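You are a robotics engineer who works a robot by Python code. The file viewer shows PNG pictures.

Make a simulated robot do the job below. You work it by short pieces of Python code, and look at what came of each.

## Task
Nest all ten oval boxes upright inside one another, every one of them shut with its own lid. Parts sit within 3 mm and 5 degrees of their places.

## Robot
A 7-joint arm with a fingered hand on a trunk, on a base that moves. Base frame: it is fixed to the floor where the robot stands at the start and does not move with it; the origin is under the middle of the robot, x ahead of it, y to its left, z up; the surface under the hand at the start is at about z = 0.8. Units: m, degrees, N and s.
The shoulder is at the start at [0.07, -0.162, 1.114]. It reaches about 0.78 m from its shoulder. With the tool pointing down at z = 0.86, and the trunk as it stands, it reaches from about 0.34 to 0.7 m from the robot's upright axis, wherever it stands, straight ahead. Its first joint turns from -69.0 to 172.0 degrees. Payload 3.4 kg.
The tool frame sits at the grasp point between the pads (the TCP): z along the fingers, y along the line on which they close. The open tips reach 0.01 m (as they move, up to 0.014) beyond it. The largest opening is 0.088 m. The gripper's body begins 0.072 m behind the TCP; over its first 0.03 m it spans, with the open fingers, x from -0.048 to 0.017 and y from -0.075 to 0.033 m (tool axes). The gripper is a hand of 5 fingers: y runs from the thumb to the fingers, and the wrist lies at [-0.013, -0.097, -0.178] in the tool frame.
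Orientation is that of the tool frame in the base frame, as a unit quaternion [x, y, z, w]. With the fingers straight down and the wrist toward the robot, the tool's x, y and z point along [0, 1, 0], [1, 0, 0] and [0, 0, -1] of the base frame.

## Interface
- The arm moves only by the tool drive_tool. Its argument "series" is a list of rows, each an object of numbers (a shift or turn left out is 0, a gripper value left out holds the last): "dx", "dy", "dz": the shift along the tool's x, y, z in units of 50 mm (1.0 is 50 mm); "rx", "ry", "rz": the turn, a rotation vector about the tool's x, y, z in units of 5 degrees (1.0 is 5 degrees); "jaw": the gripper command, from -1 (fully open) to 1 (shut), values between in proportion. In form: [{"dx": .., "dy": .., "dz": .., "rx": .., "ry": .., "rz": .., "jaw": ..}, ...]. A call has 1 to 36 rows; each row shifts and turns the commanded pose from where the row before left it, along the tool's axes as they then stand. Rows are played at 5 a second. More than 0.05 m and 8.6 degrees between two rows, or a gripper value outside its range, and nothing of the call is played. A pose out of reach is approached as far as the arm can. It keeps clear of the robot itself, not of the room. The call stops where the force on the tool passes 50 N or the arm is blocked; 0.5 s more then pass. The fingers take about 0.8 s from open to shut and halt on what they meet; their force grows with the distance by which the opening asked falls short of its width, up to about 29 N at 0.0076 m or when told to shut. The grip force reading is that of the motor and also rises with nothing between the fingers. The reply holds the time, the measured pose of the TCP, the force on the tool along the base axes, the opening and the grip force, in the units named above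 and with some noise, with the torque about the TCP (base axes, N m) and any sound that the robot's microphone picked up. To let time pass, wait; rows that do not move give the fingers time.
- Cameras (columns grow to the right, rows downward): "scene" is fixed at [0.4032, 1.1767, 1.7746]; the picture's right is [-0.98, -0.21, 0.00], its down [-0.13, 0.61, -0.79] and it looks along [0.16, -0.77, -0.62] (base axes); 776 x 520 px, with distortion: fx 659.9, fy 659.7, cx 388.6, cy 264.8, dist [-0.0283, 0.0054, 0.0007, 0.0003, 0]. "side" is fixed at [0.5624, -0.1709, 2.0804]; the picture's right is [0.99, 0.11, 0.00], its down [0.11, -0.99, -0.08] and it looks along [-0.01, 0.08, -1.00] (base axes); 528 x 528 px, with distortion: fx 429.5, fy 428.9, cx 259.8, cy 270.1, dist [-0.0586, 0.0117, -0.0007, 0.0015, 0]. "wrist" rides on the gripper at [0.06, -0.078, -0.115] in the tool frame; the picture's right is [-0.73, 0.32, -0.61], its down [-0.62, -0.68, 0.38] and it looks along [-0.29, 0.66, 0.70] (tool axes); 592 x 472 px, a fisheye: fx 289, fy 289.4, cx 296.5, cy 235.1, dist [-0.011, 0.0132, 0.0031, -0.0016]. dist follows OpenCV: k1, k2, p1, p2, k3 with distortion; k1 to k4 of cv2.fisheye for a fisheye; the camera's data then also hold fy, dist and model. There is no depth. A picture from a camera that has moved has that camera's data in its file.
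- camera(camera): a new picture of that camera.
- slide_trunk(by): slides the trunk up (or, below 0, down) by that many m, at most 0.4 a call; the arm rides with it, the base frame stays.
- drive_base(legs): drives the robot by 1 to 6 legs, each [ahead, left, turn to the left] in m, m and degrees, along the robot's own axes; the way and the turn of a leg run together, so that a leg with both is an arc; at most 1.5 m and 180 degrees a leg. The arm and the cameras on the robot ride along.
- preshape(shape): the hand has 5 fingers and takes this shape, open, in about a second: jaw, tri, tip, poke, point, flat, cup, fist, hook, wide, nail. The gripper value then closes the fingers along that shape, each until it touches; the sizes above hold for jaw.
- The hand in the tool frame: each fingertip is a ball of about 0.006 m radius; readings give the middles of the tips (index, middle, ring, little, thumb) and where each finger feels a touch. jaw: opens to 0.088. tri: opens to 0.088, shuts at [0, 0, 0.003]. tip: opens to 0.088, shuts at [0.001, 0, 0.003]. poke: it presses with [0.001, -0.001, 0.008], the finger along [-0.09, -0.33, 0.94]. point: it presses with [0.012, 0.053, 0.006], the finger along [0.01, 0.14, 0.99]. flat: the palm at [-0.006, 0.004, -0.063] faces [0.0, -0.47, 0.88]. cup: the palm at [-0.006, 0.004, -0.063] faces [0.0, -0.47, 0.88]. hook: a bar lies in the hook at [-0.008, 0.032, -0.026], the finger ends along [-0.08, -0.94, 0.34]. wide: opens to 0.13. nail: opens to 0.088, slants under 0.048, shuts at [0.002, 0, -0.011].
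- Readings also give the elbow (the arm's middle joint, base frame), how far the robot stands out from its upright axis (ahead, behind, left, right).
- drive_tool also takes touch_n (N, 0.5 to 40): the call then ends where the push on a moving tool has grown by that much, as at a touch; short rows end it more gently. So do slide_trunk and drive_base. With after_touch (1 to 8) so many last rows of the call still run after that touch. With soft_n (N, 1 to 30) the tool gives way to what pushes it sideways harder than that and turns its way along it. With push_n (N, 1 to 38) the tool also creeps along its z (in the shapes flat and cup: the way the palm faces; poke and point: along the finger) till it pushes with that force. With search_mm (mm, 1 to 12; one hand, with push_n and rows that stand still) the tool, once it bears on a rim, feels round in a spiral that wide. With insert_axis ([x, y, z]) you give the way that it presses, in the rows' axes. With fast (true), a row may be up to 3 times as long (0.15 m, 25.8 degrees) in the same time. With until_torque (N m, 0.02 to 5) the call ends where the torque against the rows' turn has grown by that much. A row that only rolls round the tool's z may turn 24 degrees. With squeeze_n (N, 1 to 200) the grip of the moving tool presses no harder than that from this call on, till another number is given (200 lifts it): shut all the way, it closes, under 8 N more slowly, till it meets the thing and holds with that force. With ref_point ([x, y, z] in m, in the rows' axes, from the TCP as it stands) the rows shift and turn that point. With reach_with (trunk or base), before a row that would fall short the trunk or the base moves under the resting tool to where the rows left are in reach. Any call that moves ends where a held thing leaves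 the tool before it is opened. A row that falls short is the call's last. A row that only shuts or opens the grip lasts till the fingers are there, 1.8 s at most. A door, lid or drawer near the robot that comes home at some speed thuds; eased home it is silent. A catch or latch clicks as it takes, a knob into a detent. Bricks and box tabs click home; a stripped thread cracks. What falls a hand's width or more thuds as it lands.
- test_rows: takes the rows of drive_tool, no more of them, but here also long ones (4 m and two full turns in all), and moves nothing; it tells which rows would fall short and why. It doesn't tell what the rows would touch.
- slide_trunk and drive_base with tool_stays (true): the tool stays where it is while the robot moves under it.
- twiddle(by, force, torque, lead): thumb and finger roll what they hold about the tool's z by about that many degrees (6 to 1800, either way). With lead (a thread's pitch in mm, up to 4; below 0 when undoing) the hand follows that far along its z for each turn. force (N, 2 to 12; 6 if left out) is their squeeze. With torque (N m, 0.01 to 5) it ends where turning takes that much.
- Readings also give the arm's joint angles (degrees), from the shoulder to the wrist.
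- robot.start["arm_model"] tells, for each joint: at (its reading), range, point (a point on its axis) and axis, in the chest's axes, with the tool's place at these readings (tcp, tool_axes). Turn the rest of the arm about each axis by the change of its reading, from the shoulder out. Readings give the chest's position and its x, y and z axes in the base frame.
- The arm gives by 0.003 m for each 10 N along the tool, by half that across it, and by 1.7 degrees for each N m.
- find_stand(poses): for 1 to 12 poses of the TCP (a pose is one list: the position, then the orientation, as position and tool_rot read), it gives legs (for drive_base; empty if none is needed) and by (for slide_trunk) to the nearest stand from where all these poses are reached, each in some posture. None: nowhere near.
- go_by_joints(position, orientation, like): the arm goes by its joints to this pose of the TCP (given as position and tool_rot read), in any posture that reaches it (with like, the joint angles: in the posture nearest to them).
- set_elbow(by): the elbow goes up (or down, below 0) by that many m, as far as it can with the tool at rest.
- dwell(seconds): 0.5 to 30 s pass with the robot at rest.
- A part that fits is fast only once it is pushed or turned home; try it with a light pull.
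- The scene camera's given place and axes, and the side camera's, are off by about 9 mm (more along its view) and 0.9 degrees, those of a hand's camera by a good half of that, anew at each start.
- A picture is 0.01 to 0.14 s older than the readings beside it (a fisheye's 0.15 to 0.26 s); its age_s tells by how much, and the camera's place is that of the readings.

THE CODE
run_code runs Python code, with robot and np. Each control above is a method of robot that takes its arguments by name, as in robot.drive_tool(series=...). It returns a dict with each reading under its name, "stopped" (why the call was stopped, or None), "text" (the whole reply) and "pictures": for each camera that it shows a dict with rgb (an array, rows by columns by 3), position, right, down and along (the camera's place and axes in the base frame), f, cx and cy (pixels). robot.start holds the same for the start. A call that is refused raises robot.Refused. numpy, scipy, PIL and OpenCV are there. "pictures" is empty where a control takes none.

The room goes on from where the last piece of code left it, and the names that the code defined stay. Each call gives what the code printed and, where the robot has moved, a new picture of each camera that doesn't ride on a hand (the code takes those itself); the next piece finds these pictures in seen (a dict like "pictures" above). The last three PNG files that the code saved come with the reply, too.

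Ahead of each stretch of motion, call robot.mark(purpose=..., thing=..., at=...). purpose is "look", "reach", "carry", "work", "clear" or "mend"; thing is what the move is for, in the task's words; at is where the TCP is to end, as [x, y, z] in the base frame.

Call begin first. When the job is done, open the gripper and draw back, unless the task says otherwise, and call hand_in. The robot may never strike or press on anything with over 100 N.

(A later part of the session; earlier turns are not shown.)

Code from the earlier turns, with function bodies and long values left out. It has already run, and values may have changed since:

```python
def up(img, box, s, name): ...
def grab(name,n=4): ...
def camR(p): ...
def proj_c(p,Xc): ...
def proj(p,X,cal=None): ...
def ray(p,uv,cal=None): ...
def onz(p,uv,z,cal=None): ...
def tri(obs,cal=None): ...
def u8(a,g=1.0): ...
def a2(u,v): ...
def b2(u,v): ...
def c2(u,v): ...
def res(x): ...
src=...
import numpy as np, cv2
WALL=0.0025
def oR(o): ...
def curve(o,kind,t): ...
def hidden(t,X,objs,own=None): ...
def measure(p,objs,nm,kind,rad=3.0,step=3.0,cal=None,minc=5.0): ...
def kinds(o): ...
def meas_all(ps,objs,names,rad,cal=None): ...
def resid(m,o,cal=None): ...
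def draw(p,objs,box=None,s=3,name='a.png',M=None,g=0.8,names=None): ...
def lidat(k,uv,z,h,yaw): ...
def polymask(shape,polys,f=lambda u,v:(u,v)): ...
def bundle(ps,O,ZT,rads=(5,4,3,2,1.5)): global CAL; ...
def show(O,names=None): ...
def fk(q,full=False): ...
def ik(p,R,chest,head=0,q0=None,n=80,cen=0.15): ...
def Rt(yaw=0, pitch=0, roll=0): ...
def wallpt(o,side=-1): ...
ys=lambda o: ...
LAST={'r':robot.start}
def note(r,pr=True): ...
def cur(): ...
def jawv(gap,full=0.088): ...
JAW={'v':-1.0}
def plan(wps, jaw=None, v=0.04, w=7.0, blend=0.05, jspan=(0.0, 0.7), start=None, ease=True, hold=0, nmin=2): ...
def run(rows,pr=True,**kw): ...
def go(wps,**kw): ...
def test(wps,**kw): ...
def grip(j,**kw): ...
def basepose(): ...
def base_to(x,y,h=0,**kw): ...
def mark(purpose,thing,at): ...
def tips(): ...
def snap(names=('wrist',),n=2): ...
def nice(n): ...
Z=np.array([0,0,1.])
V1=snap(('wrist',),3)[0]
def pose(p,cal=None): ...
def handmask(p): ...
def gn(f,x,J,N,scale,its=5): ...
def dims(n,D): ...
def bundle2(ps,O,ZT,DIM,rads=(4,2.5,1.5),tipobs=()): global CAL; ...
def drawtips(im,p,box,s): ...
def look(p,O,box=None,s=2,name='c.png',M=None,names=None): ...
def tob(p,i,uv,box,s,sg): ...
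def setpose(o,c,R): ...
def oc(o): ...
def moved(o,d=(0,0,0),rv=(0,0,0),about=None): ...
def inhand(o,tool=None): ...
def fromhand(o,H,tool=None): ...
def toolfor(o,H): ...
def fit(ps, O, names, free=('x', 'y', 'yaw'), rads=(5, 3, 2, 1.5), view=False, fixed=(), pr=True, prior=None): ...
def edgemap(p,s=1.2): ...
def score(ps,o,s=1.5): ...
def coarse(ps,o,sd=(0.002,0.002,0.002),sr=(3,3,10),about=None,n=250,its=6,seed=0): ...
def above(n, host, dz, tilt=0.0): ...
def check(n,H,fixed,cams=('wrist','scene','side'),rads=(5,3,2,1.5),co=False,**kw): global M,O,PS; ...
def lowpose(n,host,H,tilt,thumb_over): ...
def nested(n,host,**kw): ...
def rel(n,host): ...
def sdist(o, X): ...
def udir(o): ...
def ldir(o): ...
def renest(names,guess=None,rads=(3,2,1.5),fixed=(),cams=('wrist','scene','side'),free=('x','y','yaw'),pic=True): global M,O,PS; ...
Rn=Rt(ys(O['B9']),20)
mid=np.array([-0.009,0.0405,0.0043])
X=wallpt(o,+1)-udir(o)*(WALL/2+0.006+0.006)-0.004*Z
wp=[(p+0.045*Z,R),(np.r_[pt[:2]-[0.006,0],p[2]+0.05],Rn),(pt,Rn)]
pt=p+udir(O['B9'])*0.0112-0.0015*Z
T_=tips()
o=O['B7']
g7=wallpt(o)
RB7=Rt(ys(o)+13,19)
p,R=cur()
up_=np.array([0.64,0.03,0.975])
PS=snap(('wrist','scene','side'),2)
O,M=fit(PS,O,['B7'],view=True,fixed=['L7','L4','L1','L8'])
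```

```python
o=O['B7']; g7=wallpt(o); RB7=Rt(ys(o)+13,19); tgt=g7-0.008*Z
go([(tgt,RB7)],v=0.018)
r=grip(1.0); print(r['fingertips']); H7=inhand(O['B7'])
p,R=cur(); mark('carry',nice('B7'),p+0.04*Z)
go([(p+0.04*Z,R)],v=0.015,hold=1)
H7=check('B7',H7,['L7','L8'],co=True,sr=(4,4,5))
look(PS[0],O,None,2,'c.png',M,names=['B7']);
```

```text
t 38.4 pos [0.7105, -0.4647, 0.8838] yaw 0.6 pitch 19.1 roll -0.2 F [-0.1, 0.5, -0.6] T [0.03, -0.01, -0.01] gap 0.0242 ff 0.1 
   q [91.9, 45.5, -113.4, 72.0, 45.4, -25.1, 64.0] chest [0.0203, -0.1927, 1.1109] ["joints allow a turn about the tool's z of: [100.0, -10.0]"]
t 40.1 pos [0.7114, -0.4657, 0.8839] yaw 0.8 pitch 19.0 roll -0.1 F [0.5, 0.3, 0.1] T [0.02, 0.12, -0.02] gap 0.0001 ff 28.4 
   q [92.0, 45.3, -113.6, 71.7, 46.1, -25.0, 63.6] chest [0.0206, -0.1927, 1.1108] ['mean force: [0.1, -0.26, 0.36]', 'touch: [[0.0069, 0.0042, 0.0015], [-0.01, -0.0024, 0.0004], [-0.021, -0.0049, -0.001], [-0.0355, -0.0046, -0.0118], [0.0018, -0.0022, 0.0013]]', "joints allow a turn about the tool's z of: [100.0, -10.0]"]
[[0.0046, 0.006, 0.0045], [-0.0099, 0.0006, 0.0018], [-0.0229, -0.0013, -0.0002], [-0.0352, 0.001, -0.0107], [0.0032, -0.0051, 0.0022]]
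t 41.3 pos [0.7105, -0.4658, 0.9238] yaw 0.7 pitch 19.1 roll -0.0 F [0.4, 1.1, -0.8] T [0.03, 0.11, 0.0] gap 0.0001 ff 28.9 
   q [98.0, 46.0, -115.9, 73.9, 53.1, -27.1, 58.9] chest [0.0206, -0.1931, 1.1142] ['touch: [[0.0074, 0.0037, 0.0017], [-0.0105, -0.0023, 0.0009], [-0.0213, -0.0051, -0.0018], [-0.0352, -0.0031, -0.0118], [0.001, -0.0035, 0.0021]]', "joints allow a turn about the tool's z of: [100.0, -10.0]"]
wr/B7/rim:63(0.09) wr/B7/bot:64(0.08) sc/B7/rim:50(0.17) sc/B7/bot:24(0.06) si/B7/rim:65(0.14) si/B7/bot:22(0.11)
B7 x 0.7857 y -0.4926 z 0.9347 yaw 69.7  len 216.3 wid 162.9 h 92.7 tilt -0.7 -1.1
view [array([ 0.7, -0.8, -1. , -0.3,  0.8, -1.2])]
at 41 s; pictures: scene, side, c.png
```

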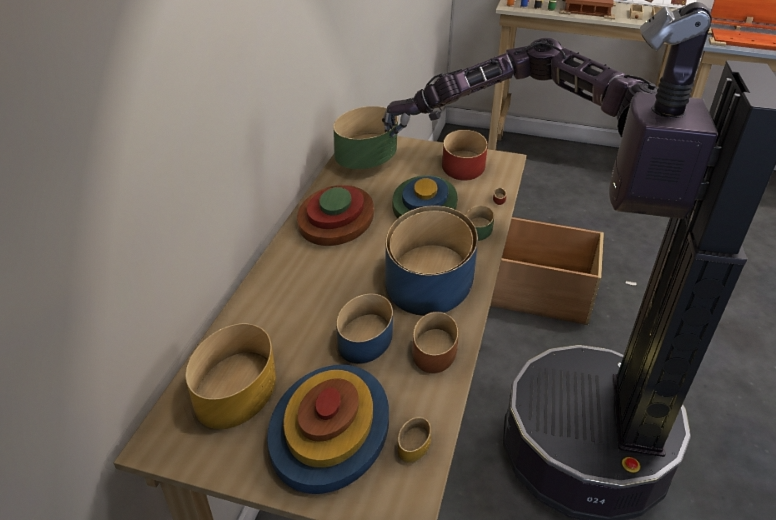

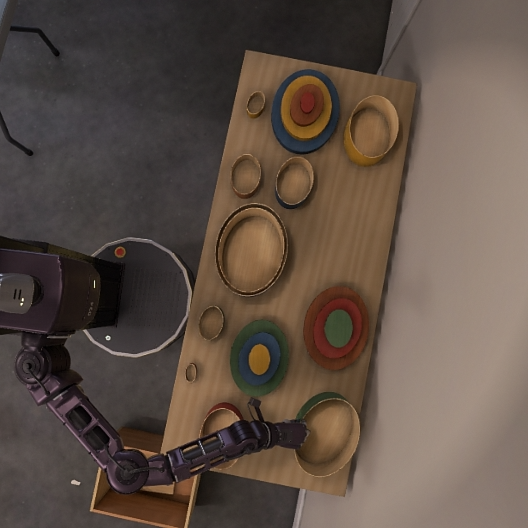

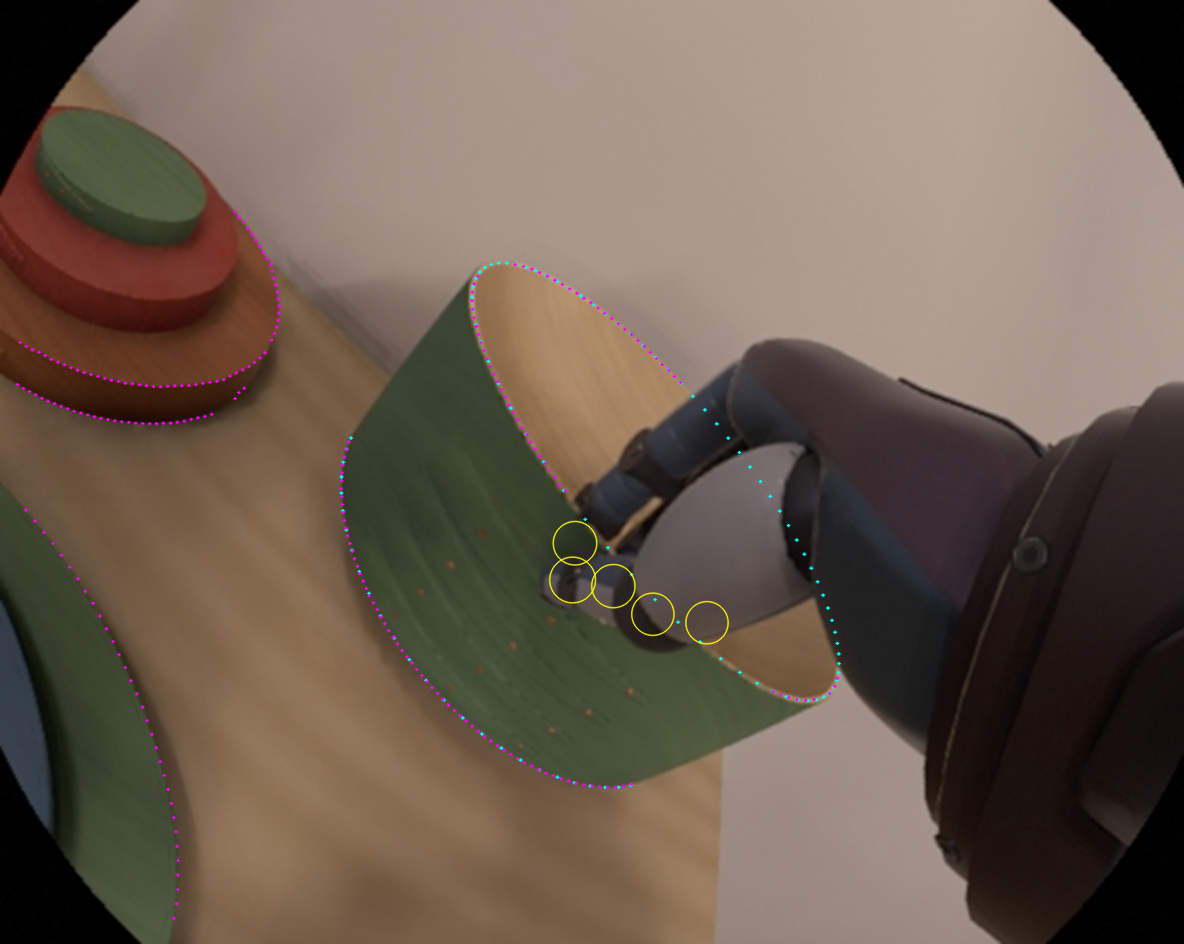

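```python
T=above('B7','B8',0.018); pT,RT=toolfor(T,H7); p,R=cur(); bp,_=basepose(); N=np.array([-0.02,0.28])
pre=np.r_[pT[:2]+bp-N,pT[2]+0.025]
mark('carry',nice('B7'),pT-0.09*Z)
go([(np.r_[p[:2]-[0.02,0],pre[2]-0.02],R),(pre,RT)],v=0.03,w=4,blend=0.06)
base_to(*N)
go([(pT,RT)],v=0.015)
H7=check('B7',H7,['B9','B4','B3'],co=True,sr=(3,3,3)); rel('B7','B8')
look(PS[0],O,None,2,'c.png',M,names=['B7','B8','B9']);
```

```text
t 44.1 pos [0.4888, -0.4816, 1.0343] yaw 17.0 pitch 18.1 roll 0.5 F [1.1, 0.3, -2.1] T [0.02, 0.13, -0.02] gap 0.0001 ff 29.5 
   q [126.3, 87.9, -113.7, 122.9, 77.9, -47.8, 24.8] chest [0.0188, -0.1922, 1.1123] ['touch: [[0.0065, 0.0038, 0.0035], [-0.0078, -0.0008, 0.0028], [-0.0222, -0.0051, -0.0007], [-0.0351, -0.0018, -0.0123], [0.0006, -0.0035, 0.0028]]', "joints allow a turn about the tool's z of: [90.0, -90.0]"]
t 47.0 pos [0.4484, -0.014, 1.0337] yaw 16.5 pitch 18.2 roll 0.7 F [0.6, 0.1, -1.2] T [0.03, 0.1, 0.02] gap 0.0001 ff 28.7 
   q [126.3, 88.0, -113.7, 122.9, 77.9, -47.8, 24.8] chest [-0.02, 0.2773, 1.1147] ['touch: [[0.0061, 0.0018, 0.0036], [-0.011, -0.002, 0.0022], [-0.0215, -0.004, -0.0012], [-0.035, -0.0021, -0.0117], [-0.0001, -0.002, 0.0028]]']
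t 48.1 pos [0.4487, -0.0063, 1.0106] yaw 17.1 pitch 18.0 roll 0.7 F [0.2, -0.2, -0.9] T [-0.01, 0.11, -0.01] gap 0.0001 ff 29.4 
   q [122.9, 88.3, -115.4, 124.3, 73.6, -44.2, 27.0] chest [-0.0178, 0.2771, 1.1123] ['touch: [[0.0061, 0.0023, 0.0023], [-0.0096, -0.0022, 0.0008], [-0.0217, -0.0038, -0.001], [-0.0344, -0.0024, -0.0121], [-0.001, -0.0034, 0.0028]]', "joints allow a turn about the tool's z of: [100.0, -110.0]"]
wr/B7/rim:67(0.07) wr/B7/bot:63(0.13) sc/B7/rim:65(0.23) sc/B7/bot:33(0.30) si/B7/rim:70(0.21) si/B7/bot:3(0.28)
B7 x 0.5289 y -0.0073 z 1.0210 yaw 89.3  len 216.3 wid 162.9 h 92.7 tilt -1.9 -1.1
view [array([-0.3, -0.2,  0.1,  1.8, -0.4, -1.7])]
B7 in B8: along long 6.1 mm, toward far side 0.4 mm, dz 113.8, yaw 3.1, tilt -1.9 -1.1
at 48 s; pictures: scene, side, c.png
```

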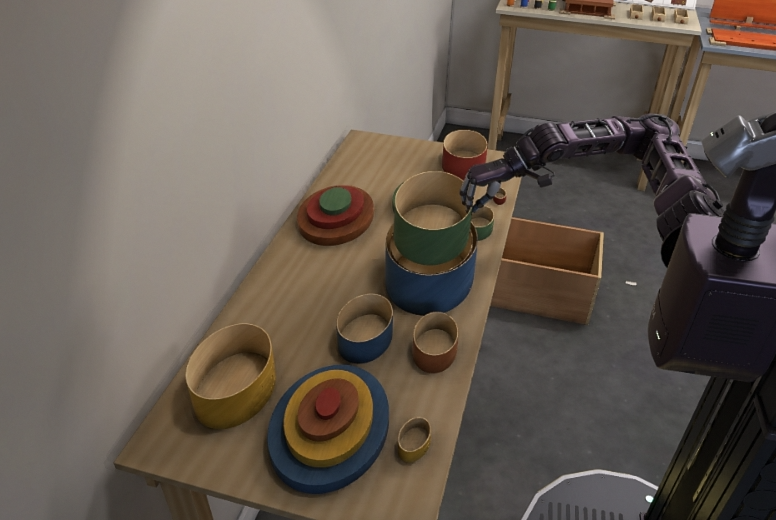

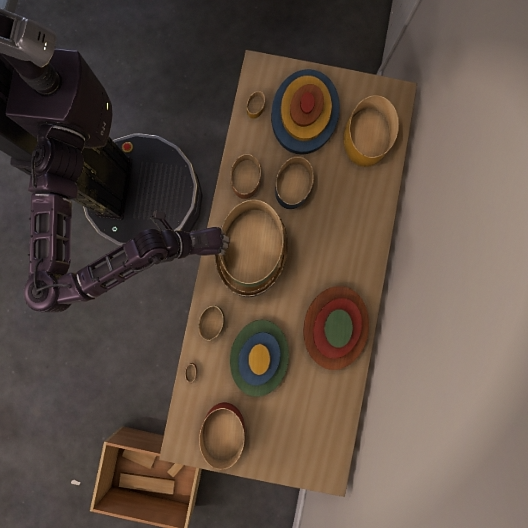

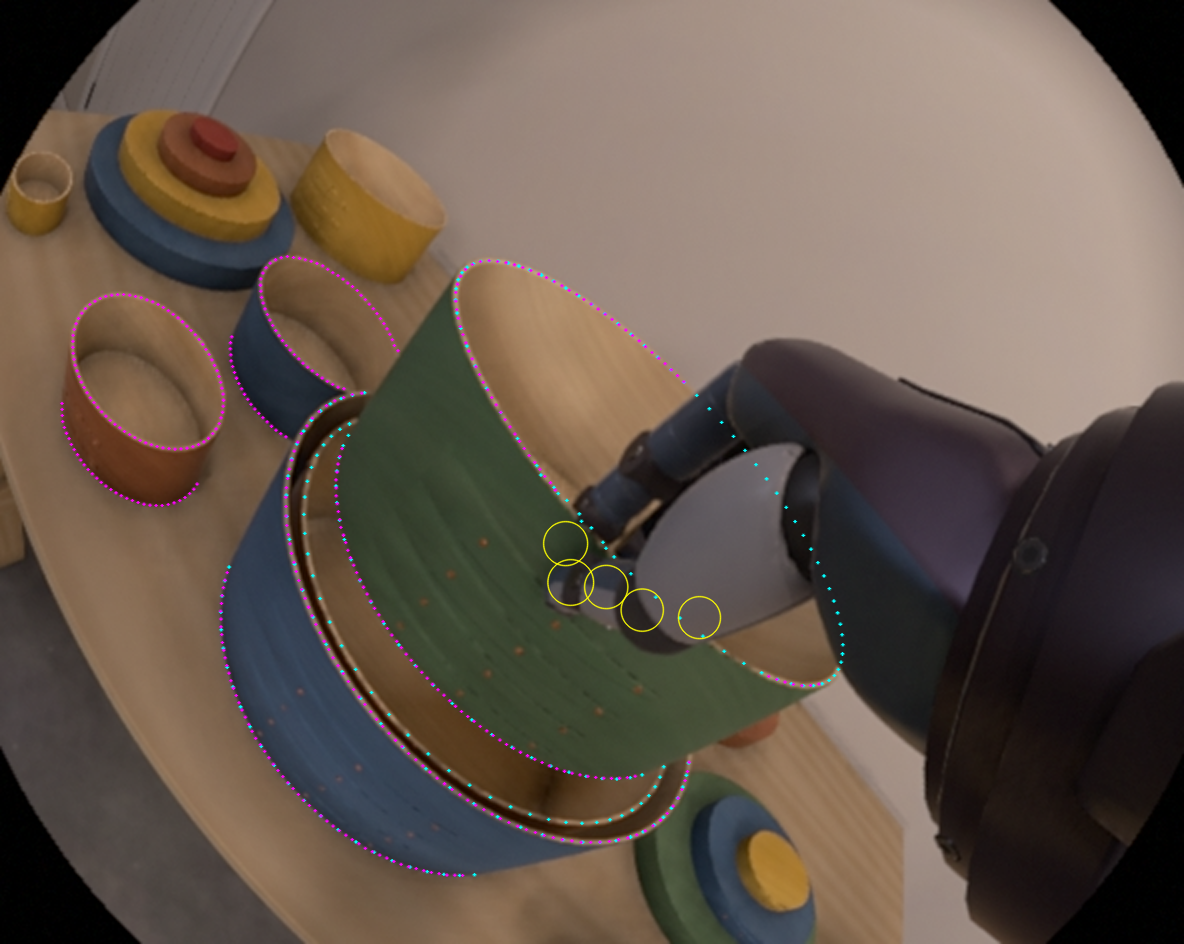

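```python
def com(o): return oc(o)-oR(o)[:,2]*o['h']*0.69
def lowpose(n,host,H,tilt,thumb_over):
    h=O[host]; o=dict(O[n]); o.update(x=h['x'],y=h['y'],z=h['z'],yaw=h['yaw'],tx=0.,ty=0.)
    o=moved(o,rv=ldir(h)*np.radians(tilt),about=com(o))
    p,R=toolfor(o,H); th=p+R@np.array(LAST['r']['fingertips'][4]); return moved(o,(h['z']+thumb_over-th[2])*Z)
T=lowpose('B7','B8',H7,3.0,0.011); pT,RT=toolfor(T,H7)
T1=above('B7','B8',-0.002); p1,R1=toolfor(T1,H7)
go([(p1,R1),(pT,RT)],v=0.012,blend=0.01,hold=1)
H7=check('B7',H7,['B9','B4','B3'],co=True,sr=(2,2,2)); rel('B7','B8'); print('com off',(com(O['B7'])-oc(O['B8']))*1000,'thumb',tips()[4][2]-O['B8']['z'])
look(PS[0],O,(150,120,450,400),4,'c.png',M,names=['B7','B8','B9']);
```

```text
t 50.6 pos [0.4509, -0.0095, 0.9192] yaw 13.0 pitch 14.7 roll 3.5 F [-0.2, 1.0, -0.6] T [0.02, 0.09, -0.01] gap 0.0001 ff 28.9 
   q [110.5, 86.0, -121.4, 122.3, 56.8, -33.2, 41.0] chest [-0.0178, 0.2771, 1.1123] ['touch: [[0.0058, 0.0014, 0.0036], [-0.0055, -0.0001, 0.0018], [-0.0218, -0.0047, -0.0011], [-0.0353, -0.0014, -0.0115], [-0.0007, -0.0031, 0.0025]]', "joints allow a turn about the tool's z of: [140.0, 0.0]"]
wr/B7/rim:69(0.09) sc/B7/rim:61(0.18) si/B7/rim:63(0.18)
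B7 x 0.5311 y -0.0127 z 0.9261 yaw 87.2  len 216.3 wid 162.9 h 92.7 tilt -0.3 2.6
view [array([ 0.1,  0.3, -1. ,  1.2, -2.2, -3.2])]
B7 in B8: along long 0.8 mm, toward far side 2.9 mm, dz 18.9, yaw 1.1, tilt -0.3 2.6
com off [  0.12192631   0.27915495 -44.99330115] thumb 0.009131088673680954
at 51 s; pictures: scene, side, c.png
```

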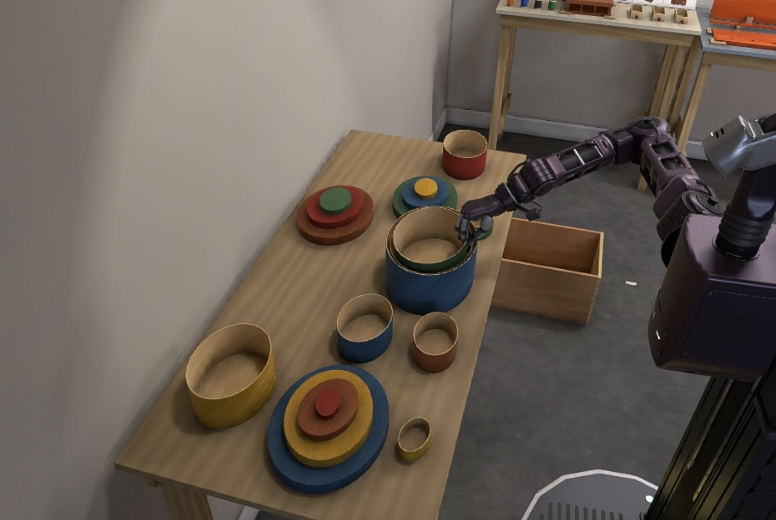

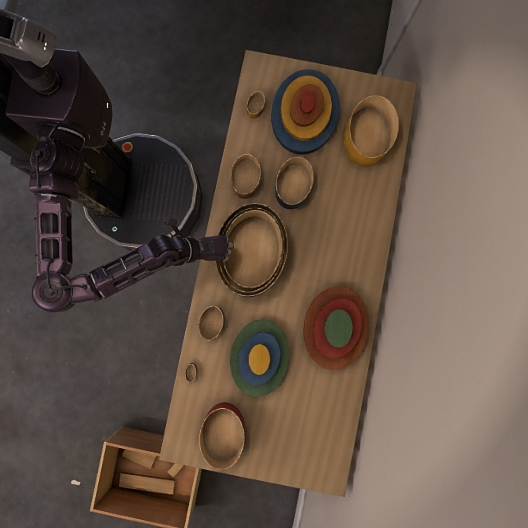

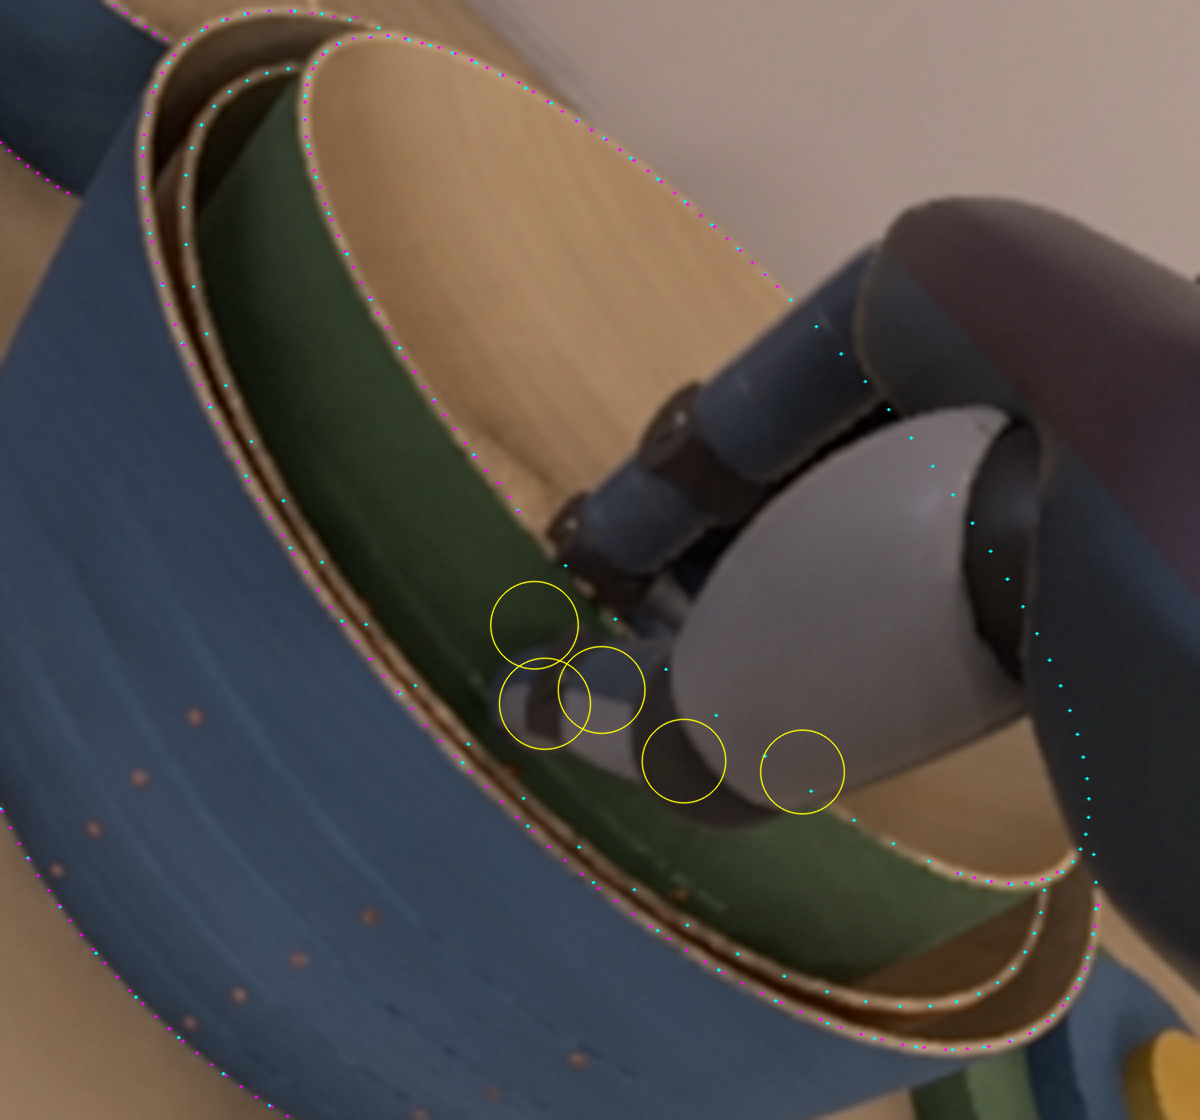

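```python
mark('clear',nice('B7'),cur()[0])
r=grip(jawv(0.009))
nested('B7','B8'); renest(['B7','B8','B9'],fixed=['B3','B4'],rads=(4,2,1.5))
```

```text
t 52.6 pos [0.4507, -0.0078, 0.9198] yaw 13.1 pitch 14.6 roll 3.6 F [0.2, 0.6, -0.2] T [0.0, -0.02, 0.03] gap 0.0109 ff 0.1 
   q [110.3, 85.8, -121.4, 122.2, 56.6, -33.1, 41.3] chest [-0.0178, 0.2772, 1.1123] ['mean force: [-0.12, 0.21, -0.37]', "joints allow a turn about the tool's z of: [140.0, 0.0]"]
wr/B7/rim:72(0.07) wr/B8/rim:28(0.26) wr/B9/rim:102(0.16) wr/B9/bot:58(0.06) sc/B7/rim:40(0.18) sc/B8/rim:35(0.33) sc/B9/rim:72(0.11) sc/B9/bot:27(0.14) si/B7/rim:63(0.15) si/B8/rim:52(0.42) si/B9/rim:80(0.14)
B7 x 0.5263 y -0.0130 z 0.9009 yaw 85.5  len 216.3 wid 162.9 h 92.7 tilt 0.0 0.0
B8 x 0.5285 y -0.0142 z 0.9072 yaw 81.0  len 239.2 wid 181.3 h 103.2 tilt 0.0 0.0
B9 x 0.5275 y -0.0132 z 0.9135 yaw 86.2  len 262.2 wid 199.8 h 113.7 tilt 0.0 0.0
view [array([ 1.5, -0.2, -0.1, -0.7,  0.5, -2.7])]
B7 in B8: along long 0.8 mm, toward far side -2.4 mm, dz -6.3, yaw 4.5, tilt 0.0 0.0
B8 in B9: along long -0.9 mm, toward far side 1.0 mm, dz -6.3, yaw -5.2, tilt 0.0 0.0
at 53 s; pictures: scene, side, c.png
```

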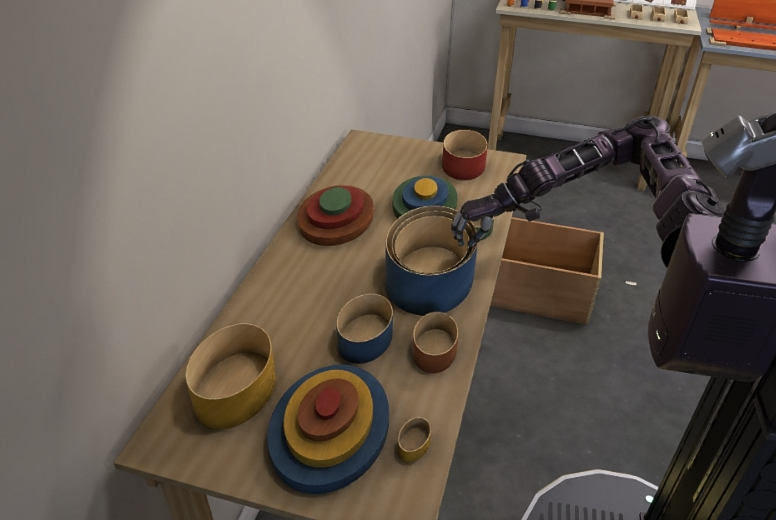

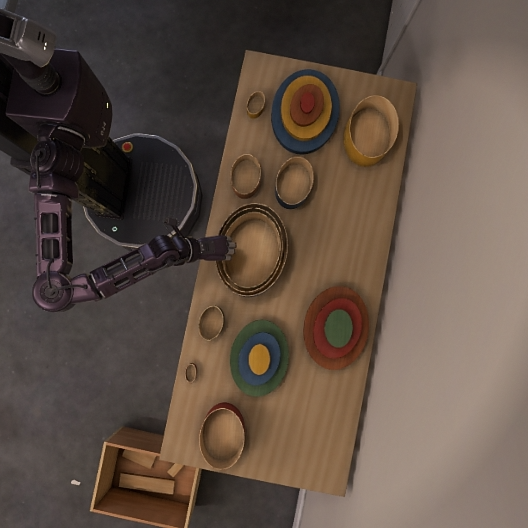

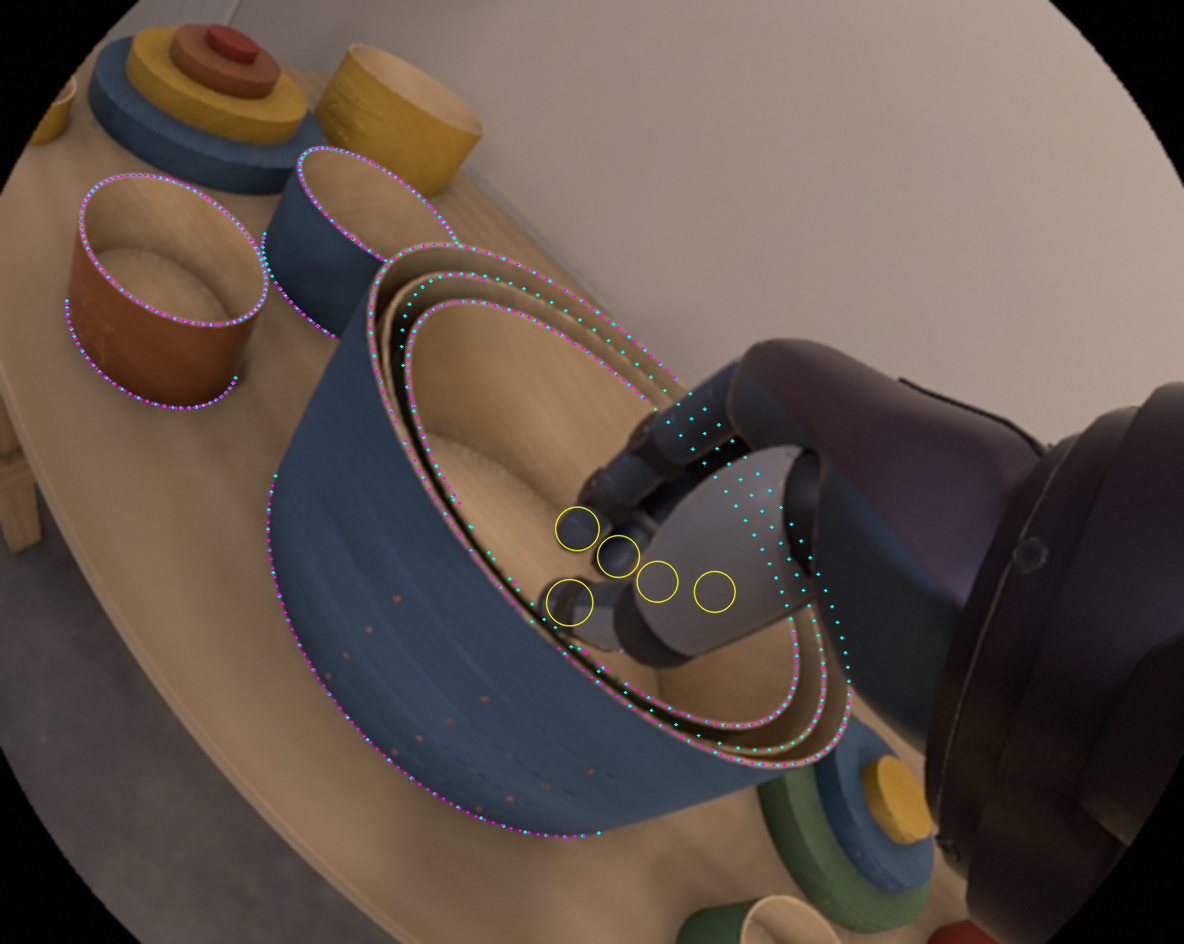

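```python
src=src.replace("mg=2.5*dist","mg=1.5*dist")
exec(src)
nested('B8','B9')
O,M=fit(PS,O,['B7','B8','B9'],view=True,fixed=['B3','B4'],rads=(1.5,1.2,1.2)); rel('B8','B9'); rel('B7','B8')
look(PS[0],O,(170,110,440,400),4,'c.png',M,names=['B7','B8','B9']);
```

```text
wr/B7/rim:79(0.07) wr/B8/rim:84(0.14) wr/B9/rim:101(0.14) wr/B9/bot:58(0.07) sc/B7/rim:48(0.20) sc/B8/rim:45(0.19) sc/B9/rim:70(0.10) sc/B9/bot:28(0.10) si/B7/rim:63(0.15) si/B8/rim:64(0.24) si/B9/rim:79(0.12)
B7 x 0.5265 y -0.0130 z 0.9009 yaw 85.5  len 216.3 wid 162.9 h 92.7 tilt 0.0 0.0
B8 x 0.5244 y -0.0136 z 0.9072 yaw 86.2  len 239.2 wid 181.3 h 103.2 tilt 0.0 0.0
B9 x 0.5277 y -0.0132 z 0.9135 yaw 86.2  len 262.2 wid 199.8 h 113.7 tilt 0.0 0.0
view [array([ 1.7, -0.1,  0.1, -0.3, -0.1, -3.1])]
B8 in B9: along long -0.7 mm, toward far side -3.3 mm, dz -6.3, yaw -0.1, tilt 0.0 0.0
B7 in B8: along long 0.8 mm, toward far side 2.0 mm, dz -6.3, yaw -0.7, tilt 0.0 0.0
at 53 s; pictures: c.png
```

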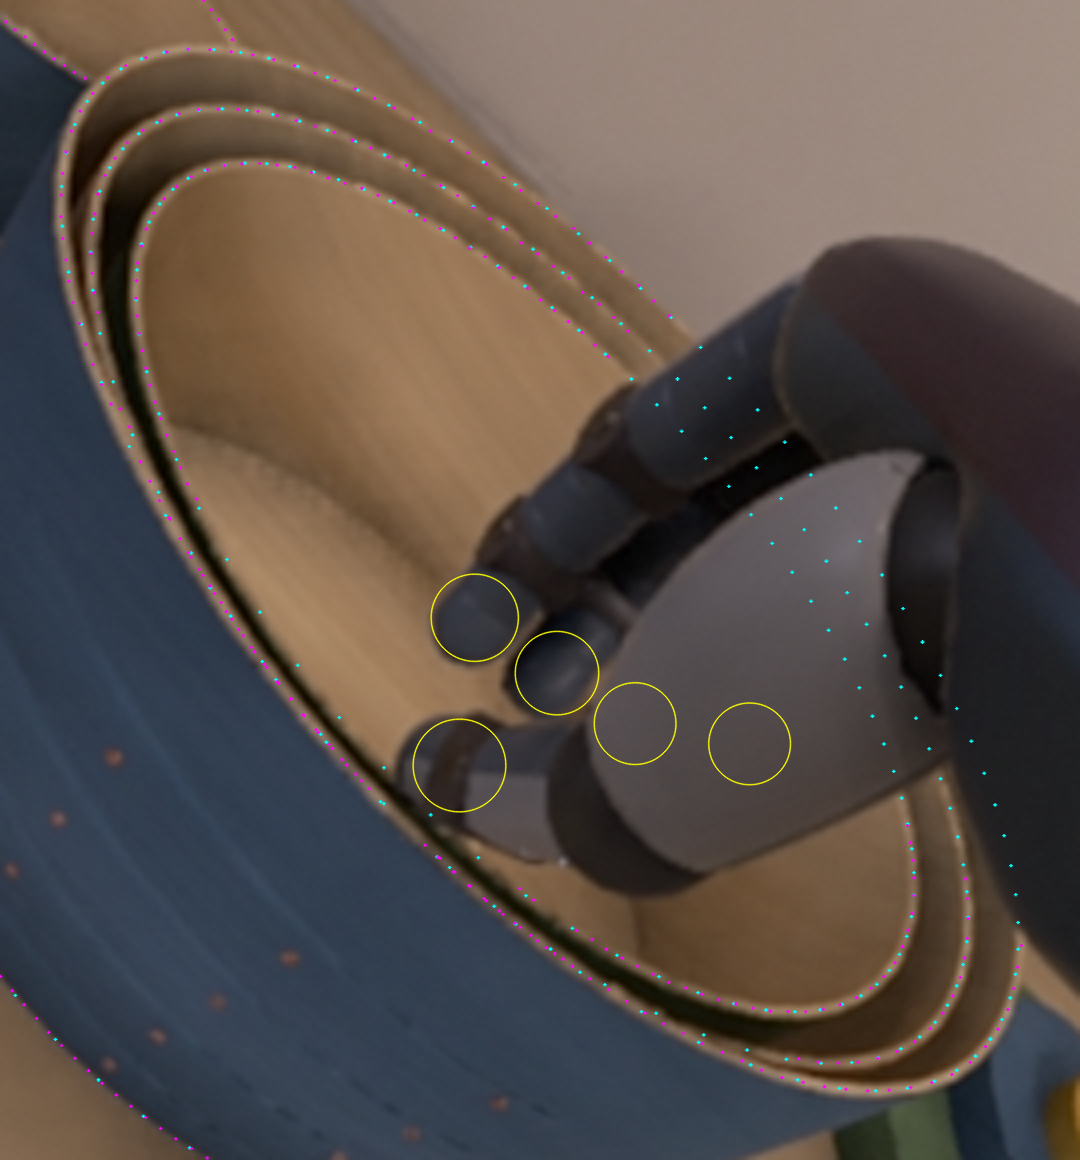

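```python
o=O['B8']; Rn=Rt(ys(O['B9']),20); mid=np.array([-0.0095,0.0412,0.003])
X=wallpt(o,+1)-udir(o)*(WALL/2+0.0115)+0.002*Z
pt=X-Rn@mid; p,R=cur()
mark('mend',nice('B8'),pt+udir(o)*0.006)
go([(p+0.022*Z,R),(np.r_[pt[:2]-[0.035,0],p[2]+0.022],Rn),(pt+[-0.004,0,0.012],Rn),(pt,Rn)],jaw=jawv(0.07),jspan=(0.3,0.6),v=[0.02,0.025,0.02,0.008],w=5,blend=[0.008,0.02,0.004],hold=1)
T_=tips(); print('centre to inner wall',(-sdist(o,T_)[0]-WALL)*1000,'over rim',(T_[:,2]-o['z'])*1000)
renest(['B7','B8','B9'],fixed=['B4'],rads=(1.5,1.2))
```

```text
t 55.6 pos [0.5626, -0.0076, 0.8977] yaw -3.8 pitch 20.0 roll 0.3 F [0.3, 0.2, 0.1] T [0.01, -0.02, 0.02] gap 0.0685 ff 0.1 
   q [97.8, 64.1, -116.4, 106.3, 25.9, -42.3, 83.1] chest [-0.0189, 0.2783, 1.112] ["joints allow a turn about the tool's z of: [140.0, -30.0]"]
centre to inner wall [11.37227713 10.83576414 11.35721254 12.30562164 85.62549644] over rim [  1.31793268   1.75984774   4.41910278  16.59062885 -26.05693119]
wr/B7/rim:66(0.11) wr/B8/rim:74(0.15) wr/B9/rim:40(0.18) sc/B7/rim:39(0.21) sc/B8/rim:21(0.32) sc/B9/rim:63(0.21) sc/B9/bot:29(0.11) si/B7/rim:60(0.16) si/B8/rim:66(0.13) si/B9/rim:76(0.13)
B7 x 0.5267 y -0.0130 z 0.9009 yaw 85.2  len 216.3 wid 162.9 h 92.7 tilt 0.0 0.0
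B8 x 0.5249 y -0.0136 z 0.9072 yaw 86.3  len 239.2 wid 181.3 h 103.2 tilt 0.0 0.0
B9 x 0.5278 y -0.0131 z 0.9135 yaw 85.9  len 262.2 wid 199.8 h 113.7 tilt 0.0 0.0
view [array([-1.2, -0.3,  0.1,  1.3, -0.3, -1.5])]
B7 in B8: along long 0.6 mm, toward far side 1.7 mm, dz -6.3, yaw -1.1, tilt 0.0 0.0
B8 in B9: along long -0.6 mm, toward far side -2.8 mm, dz -6.3, yaw 0.4, tilt 0.0 0.0
at 56 s; pictures: scene, side, c.png
```

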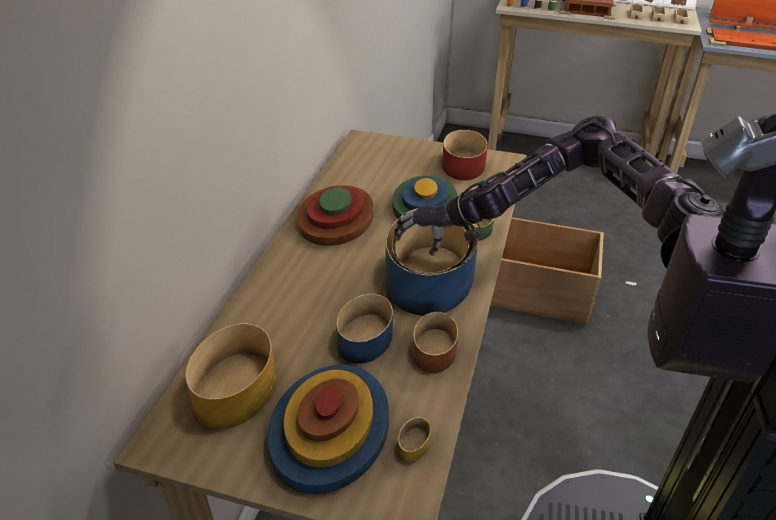

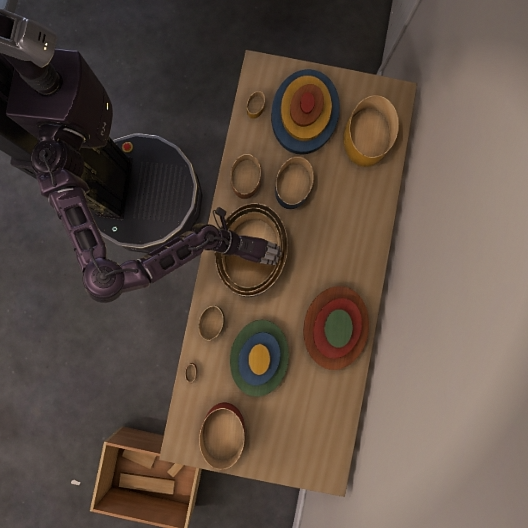

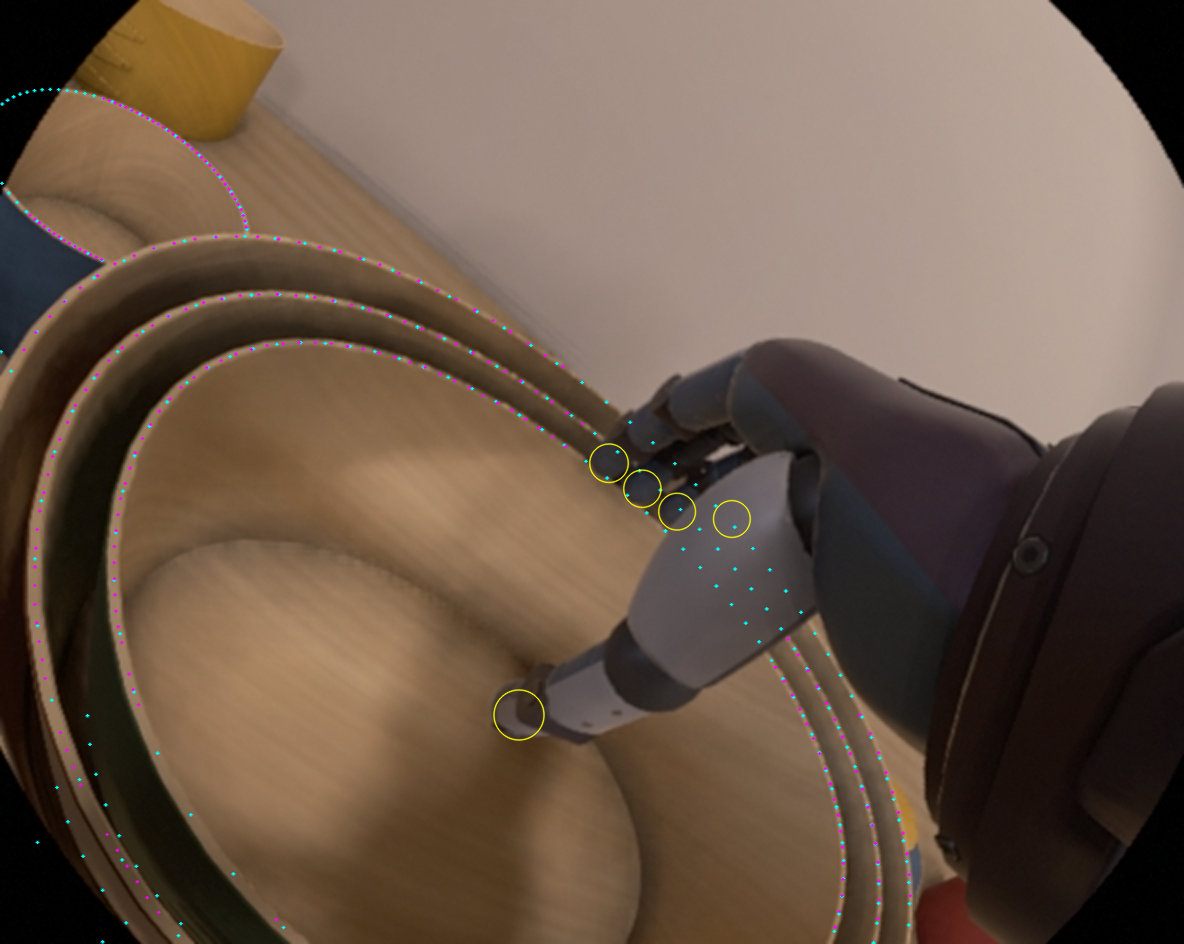

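```python
p,R=cur(); go([(p+udir(O['B9'])*0.0065,R)],v=0.002,hold=1)
O['B8']['x']+=0.002; O['B7']['x']+=0.002
renest(['B7','B8','B9'],fixed=['B4'],rads=(2,1.5,1.2),pic=False)
T_=tips(); print('centre to inner wall',(-sdist(O['B8'],T_)[0]-WALL)*1000,'over rim',(T_[:,2]-O['B8']['z'])*1000)
look(PS[2],O,(195,190,305,305),8,'a.png',names=['B7','B8','B9']);
# stands for the yellow box
for ch in [(0.15,0.45,1.112),(0.18,0.5,1.112),(0.15,0.55,1.112),(0.2,0.55,1.112),(0.2,0.45,1.112),(0.18,0.6,1.112)]:
    print(ch,[(round(e*1000,1),round(m)) for q,e,m,P in [ik([0.843,0.396,z],Rt(-4.4),np.array(ch),q0=LAST['r']['joint angles']) for z in (0.855,1.0)]])
print(onz(V1,[c2(180,583),c2(168,570),c2(200,555)],0.0))
```

```text
t 57.2 pos [0.5682, -0.0078, 0.8978] yaw -4.0 pitch 20.0 roll 0.2 F [-2.1, -0.5, -0.6] T [-0.01, 0.02, -0.02] gap 0.0673 ff 0.0 
   q [97.5, 63.3, -116.2, 104.7, 26.3, -41.6, 82.8] chest [-0.0192, 0.2783, 1.112] ['touch: [[0.0068, 0.0449, 0.0047], -, -, -, -]', "joints allow a turn about the tool's z of: [140.0, -30.0]"]
wr/B7/rim:75(0.14) wr/B8/rim:60(0.14) wr/B9/rim:38(0.13) sc/B7/rim:35(0.29) sc/B8/rim:29(0.27) sc/B9/rim:61(0.29) sc/B9/bot:29(0.06) si/B7/rim:62(0.14) si/B8/rim:71(0.13) si/B9/rim:77(0.12)
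B7 x 0.5284 y -0.0129 z 0.9009 yaw 85.1  len 216.3 wid 162.9 h 92.7 tilt 0.0 0.0
B8 x 0.5268 y -0.0134 z 0.9072 yaw 86.2  len 239.2 wid 181.3 h 103.2 tilt 0.0 0.0
B9 x 0.5283 y -0.0131 z 0.9135 yaw 85.8  len 262.2 wid 199.8 h 113.7 tilt 0.0 0.0
view [array([ 0.1, -0.6, -0.7,  0.4,  1.6, -3.4])]
B7 in B8: along long 0.6 mm, toward far side 1.6 mm, dz -6.3, yaw -1.1, tilt 0.0 0.0
B8 in B9: along long -0.4 mm, toward far side -1.5 mm, dz -6.3, yaw 0.4, tilt 0.0 0.0
centre to inner wall [ 7.94131583  7.61673567  8.17203022  9.19665391 86.46367007] over rim [  1.72863004   1.92445153   4.5934096   16.77181881 -26.01281318]
(0.15, 0.45, 1.112) [(np.float64(0.0), 25), (np.float64(0.0), 18)]
(0.18, 0.5, 1.112) [(np.float64(0.0), 24), (np.float64(0.0), 18)]
(0.15, 0.55, 1.112) [(np.float64(0.0), 29), (np.float64(0.0), 19)]
(0.2, 0.55, 1.112) [(np.float64(0.0), 24), (np.float64(0.0), 18)]
(0.2, 0.45, 1.112) [(np.float64(0.0), 21), (np.float64(0.0), 17)]
(0.18, 0.6, 1.112) [(np.float64(0.0), 29), (np.float64(0.0), 19)]
[[0.48403861 0.57284332 0.        ]
 [0.48816769 0.60736418 0.        ]
 [0.554421   0.57507677 0.        ]]
at 57 s; pictures: scene, side, a.png
```

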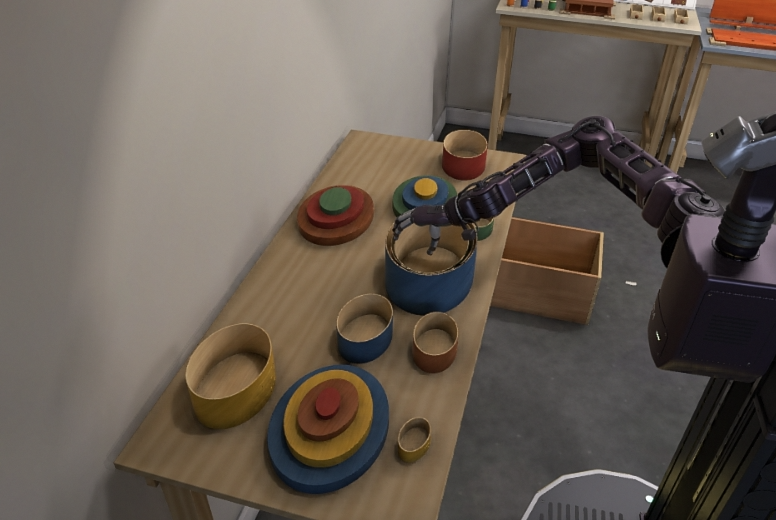

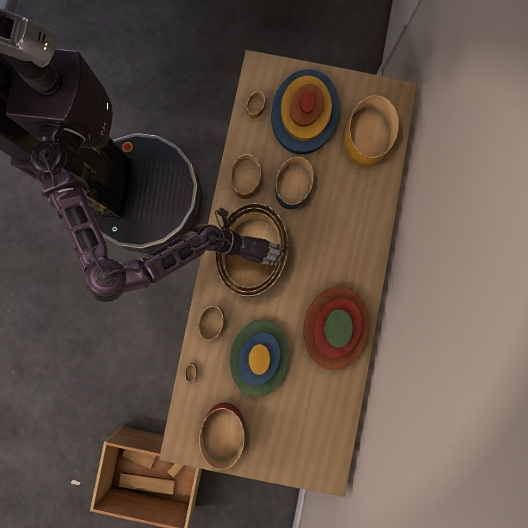

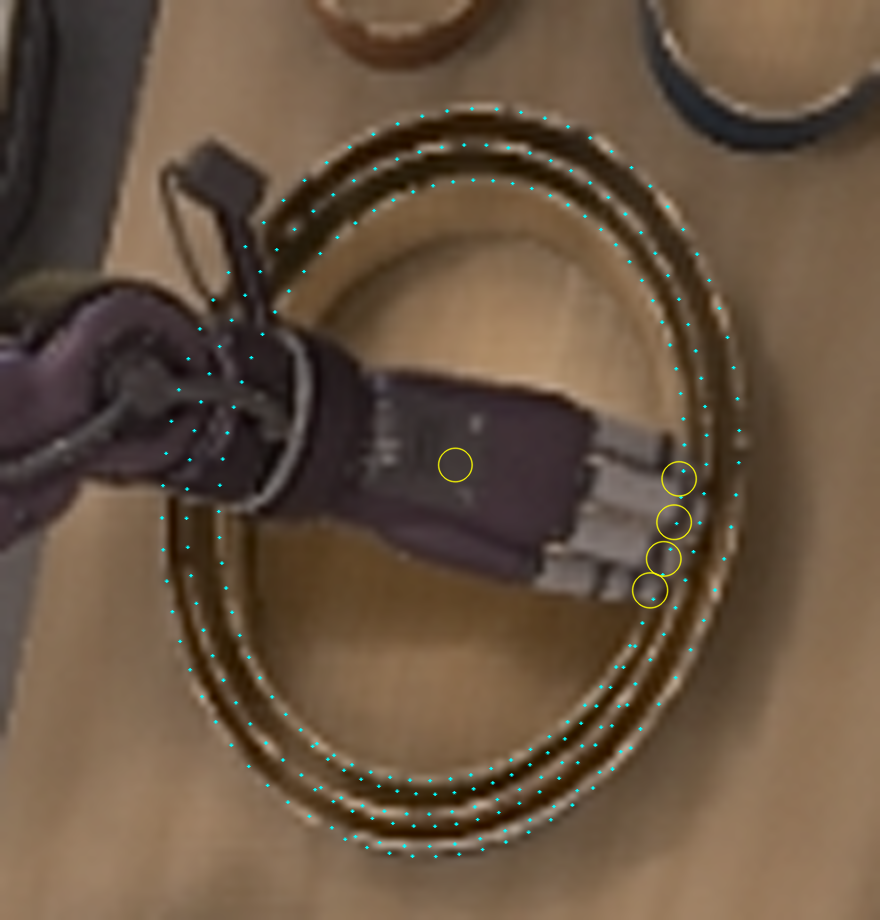

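```python
o=O['B6']; R6=Rt(ys(o),0); p,R=cur(); up_=np.array([0.62,0.10,0.985])
mark('clear',nice('B8'),up_)
go([(p-udir(O['B9'])*0.008+0.008*Z,R),(p-udir(O['B9'])*0.012+0.065*Z,R),(up_,R6)],v=[0.008,0.03,0.04],blend=[0.004,0.03])
mark('reach',nice('B6'),oc(o)-0.03*Z)
base_to(0.17,0.53)
r=note(robot.preshape(shape='wide')); JAW['v']=-1.0; print(r['fingertips'])
PS=snap(('wrist','scene','side'),3); handmask(PS[0]); WIDE0=PS
look(PS[0],O,None,2,'c.png'); uv=proj(PS[1],cur()[0]).astype(int); look(PS[1],{},(uv[0]-60,uv[1]-90,uv[0]+100,uv[1]+40),8,'a.png');
```

```text
t 59.2 pos [0.621, 0.1005, 0.9841] yaw -4.0 pitch -0.2 roll -0.1 F [-0.2, 0.1, 0.4] T [0.02, -0.03, -0.02] gap 0.0683 ff 0.1 
   q [109.6, 36.1, -113.5, 79.5, 78.6, -56.8, 53.3] chest [-0.0177, 0.2788, 1.1123] ["joints allow a turn about the tool's z of: [70.0, -70.0]"]
t 61.6 pos [0.8096, 0.3519, 0.9835] yaw -4.0 pitch -0.2 roll -0.2 F [0.1, -1.1, -0.3] T [-0.02, 0.03, -0.02] gap 0.0683 ff 0.0 
   q [109.6, 36.1, -113.5, 79.4, 78.5, -56.7, 53.3] chest [0.169, 0.5299, 1.1115] 
t 62.5 pos [0.8092, 0.3515, 0.9838] yaw -4.0 pitch -0.1 roll -0.1 F [0.6, 0.4, -0.4] T [0.0, -0.01, -0.01] gap 0.1279 ff 0.2 
   q [109.6, 36.1, -113.5, 79.4, 78.4, -56.7, 53.3] chest [0.1686, 0.5296, 1.1115] 
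[[0.0055, 0.0701, -0.0117], [-0.009, 0.0691, -0.0091], [-0.023, 0.0693, -0.0118], [-0.0375, 0.0611, -0.0275], [0.0, -0.0706, -0.0107]]
at 63 s; pictures: scene, side, c.png, a.png
```

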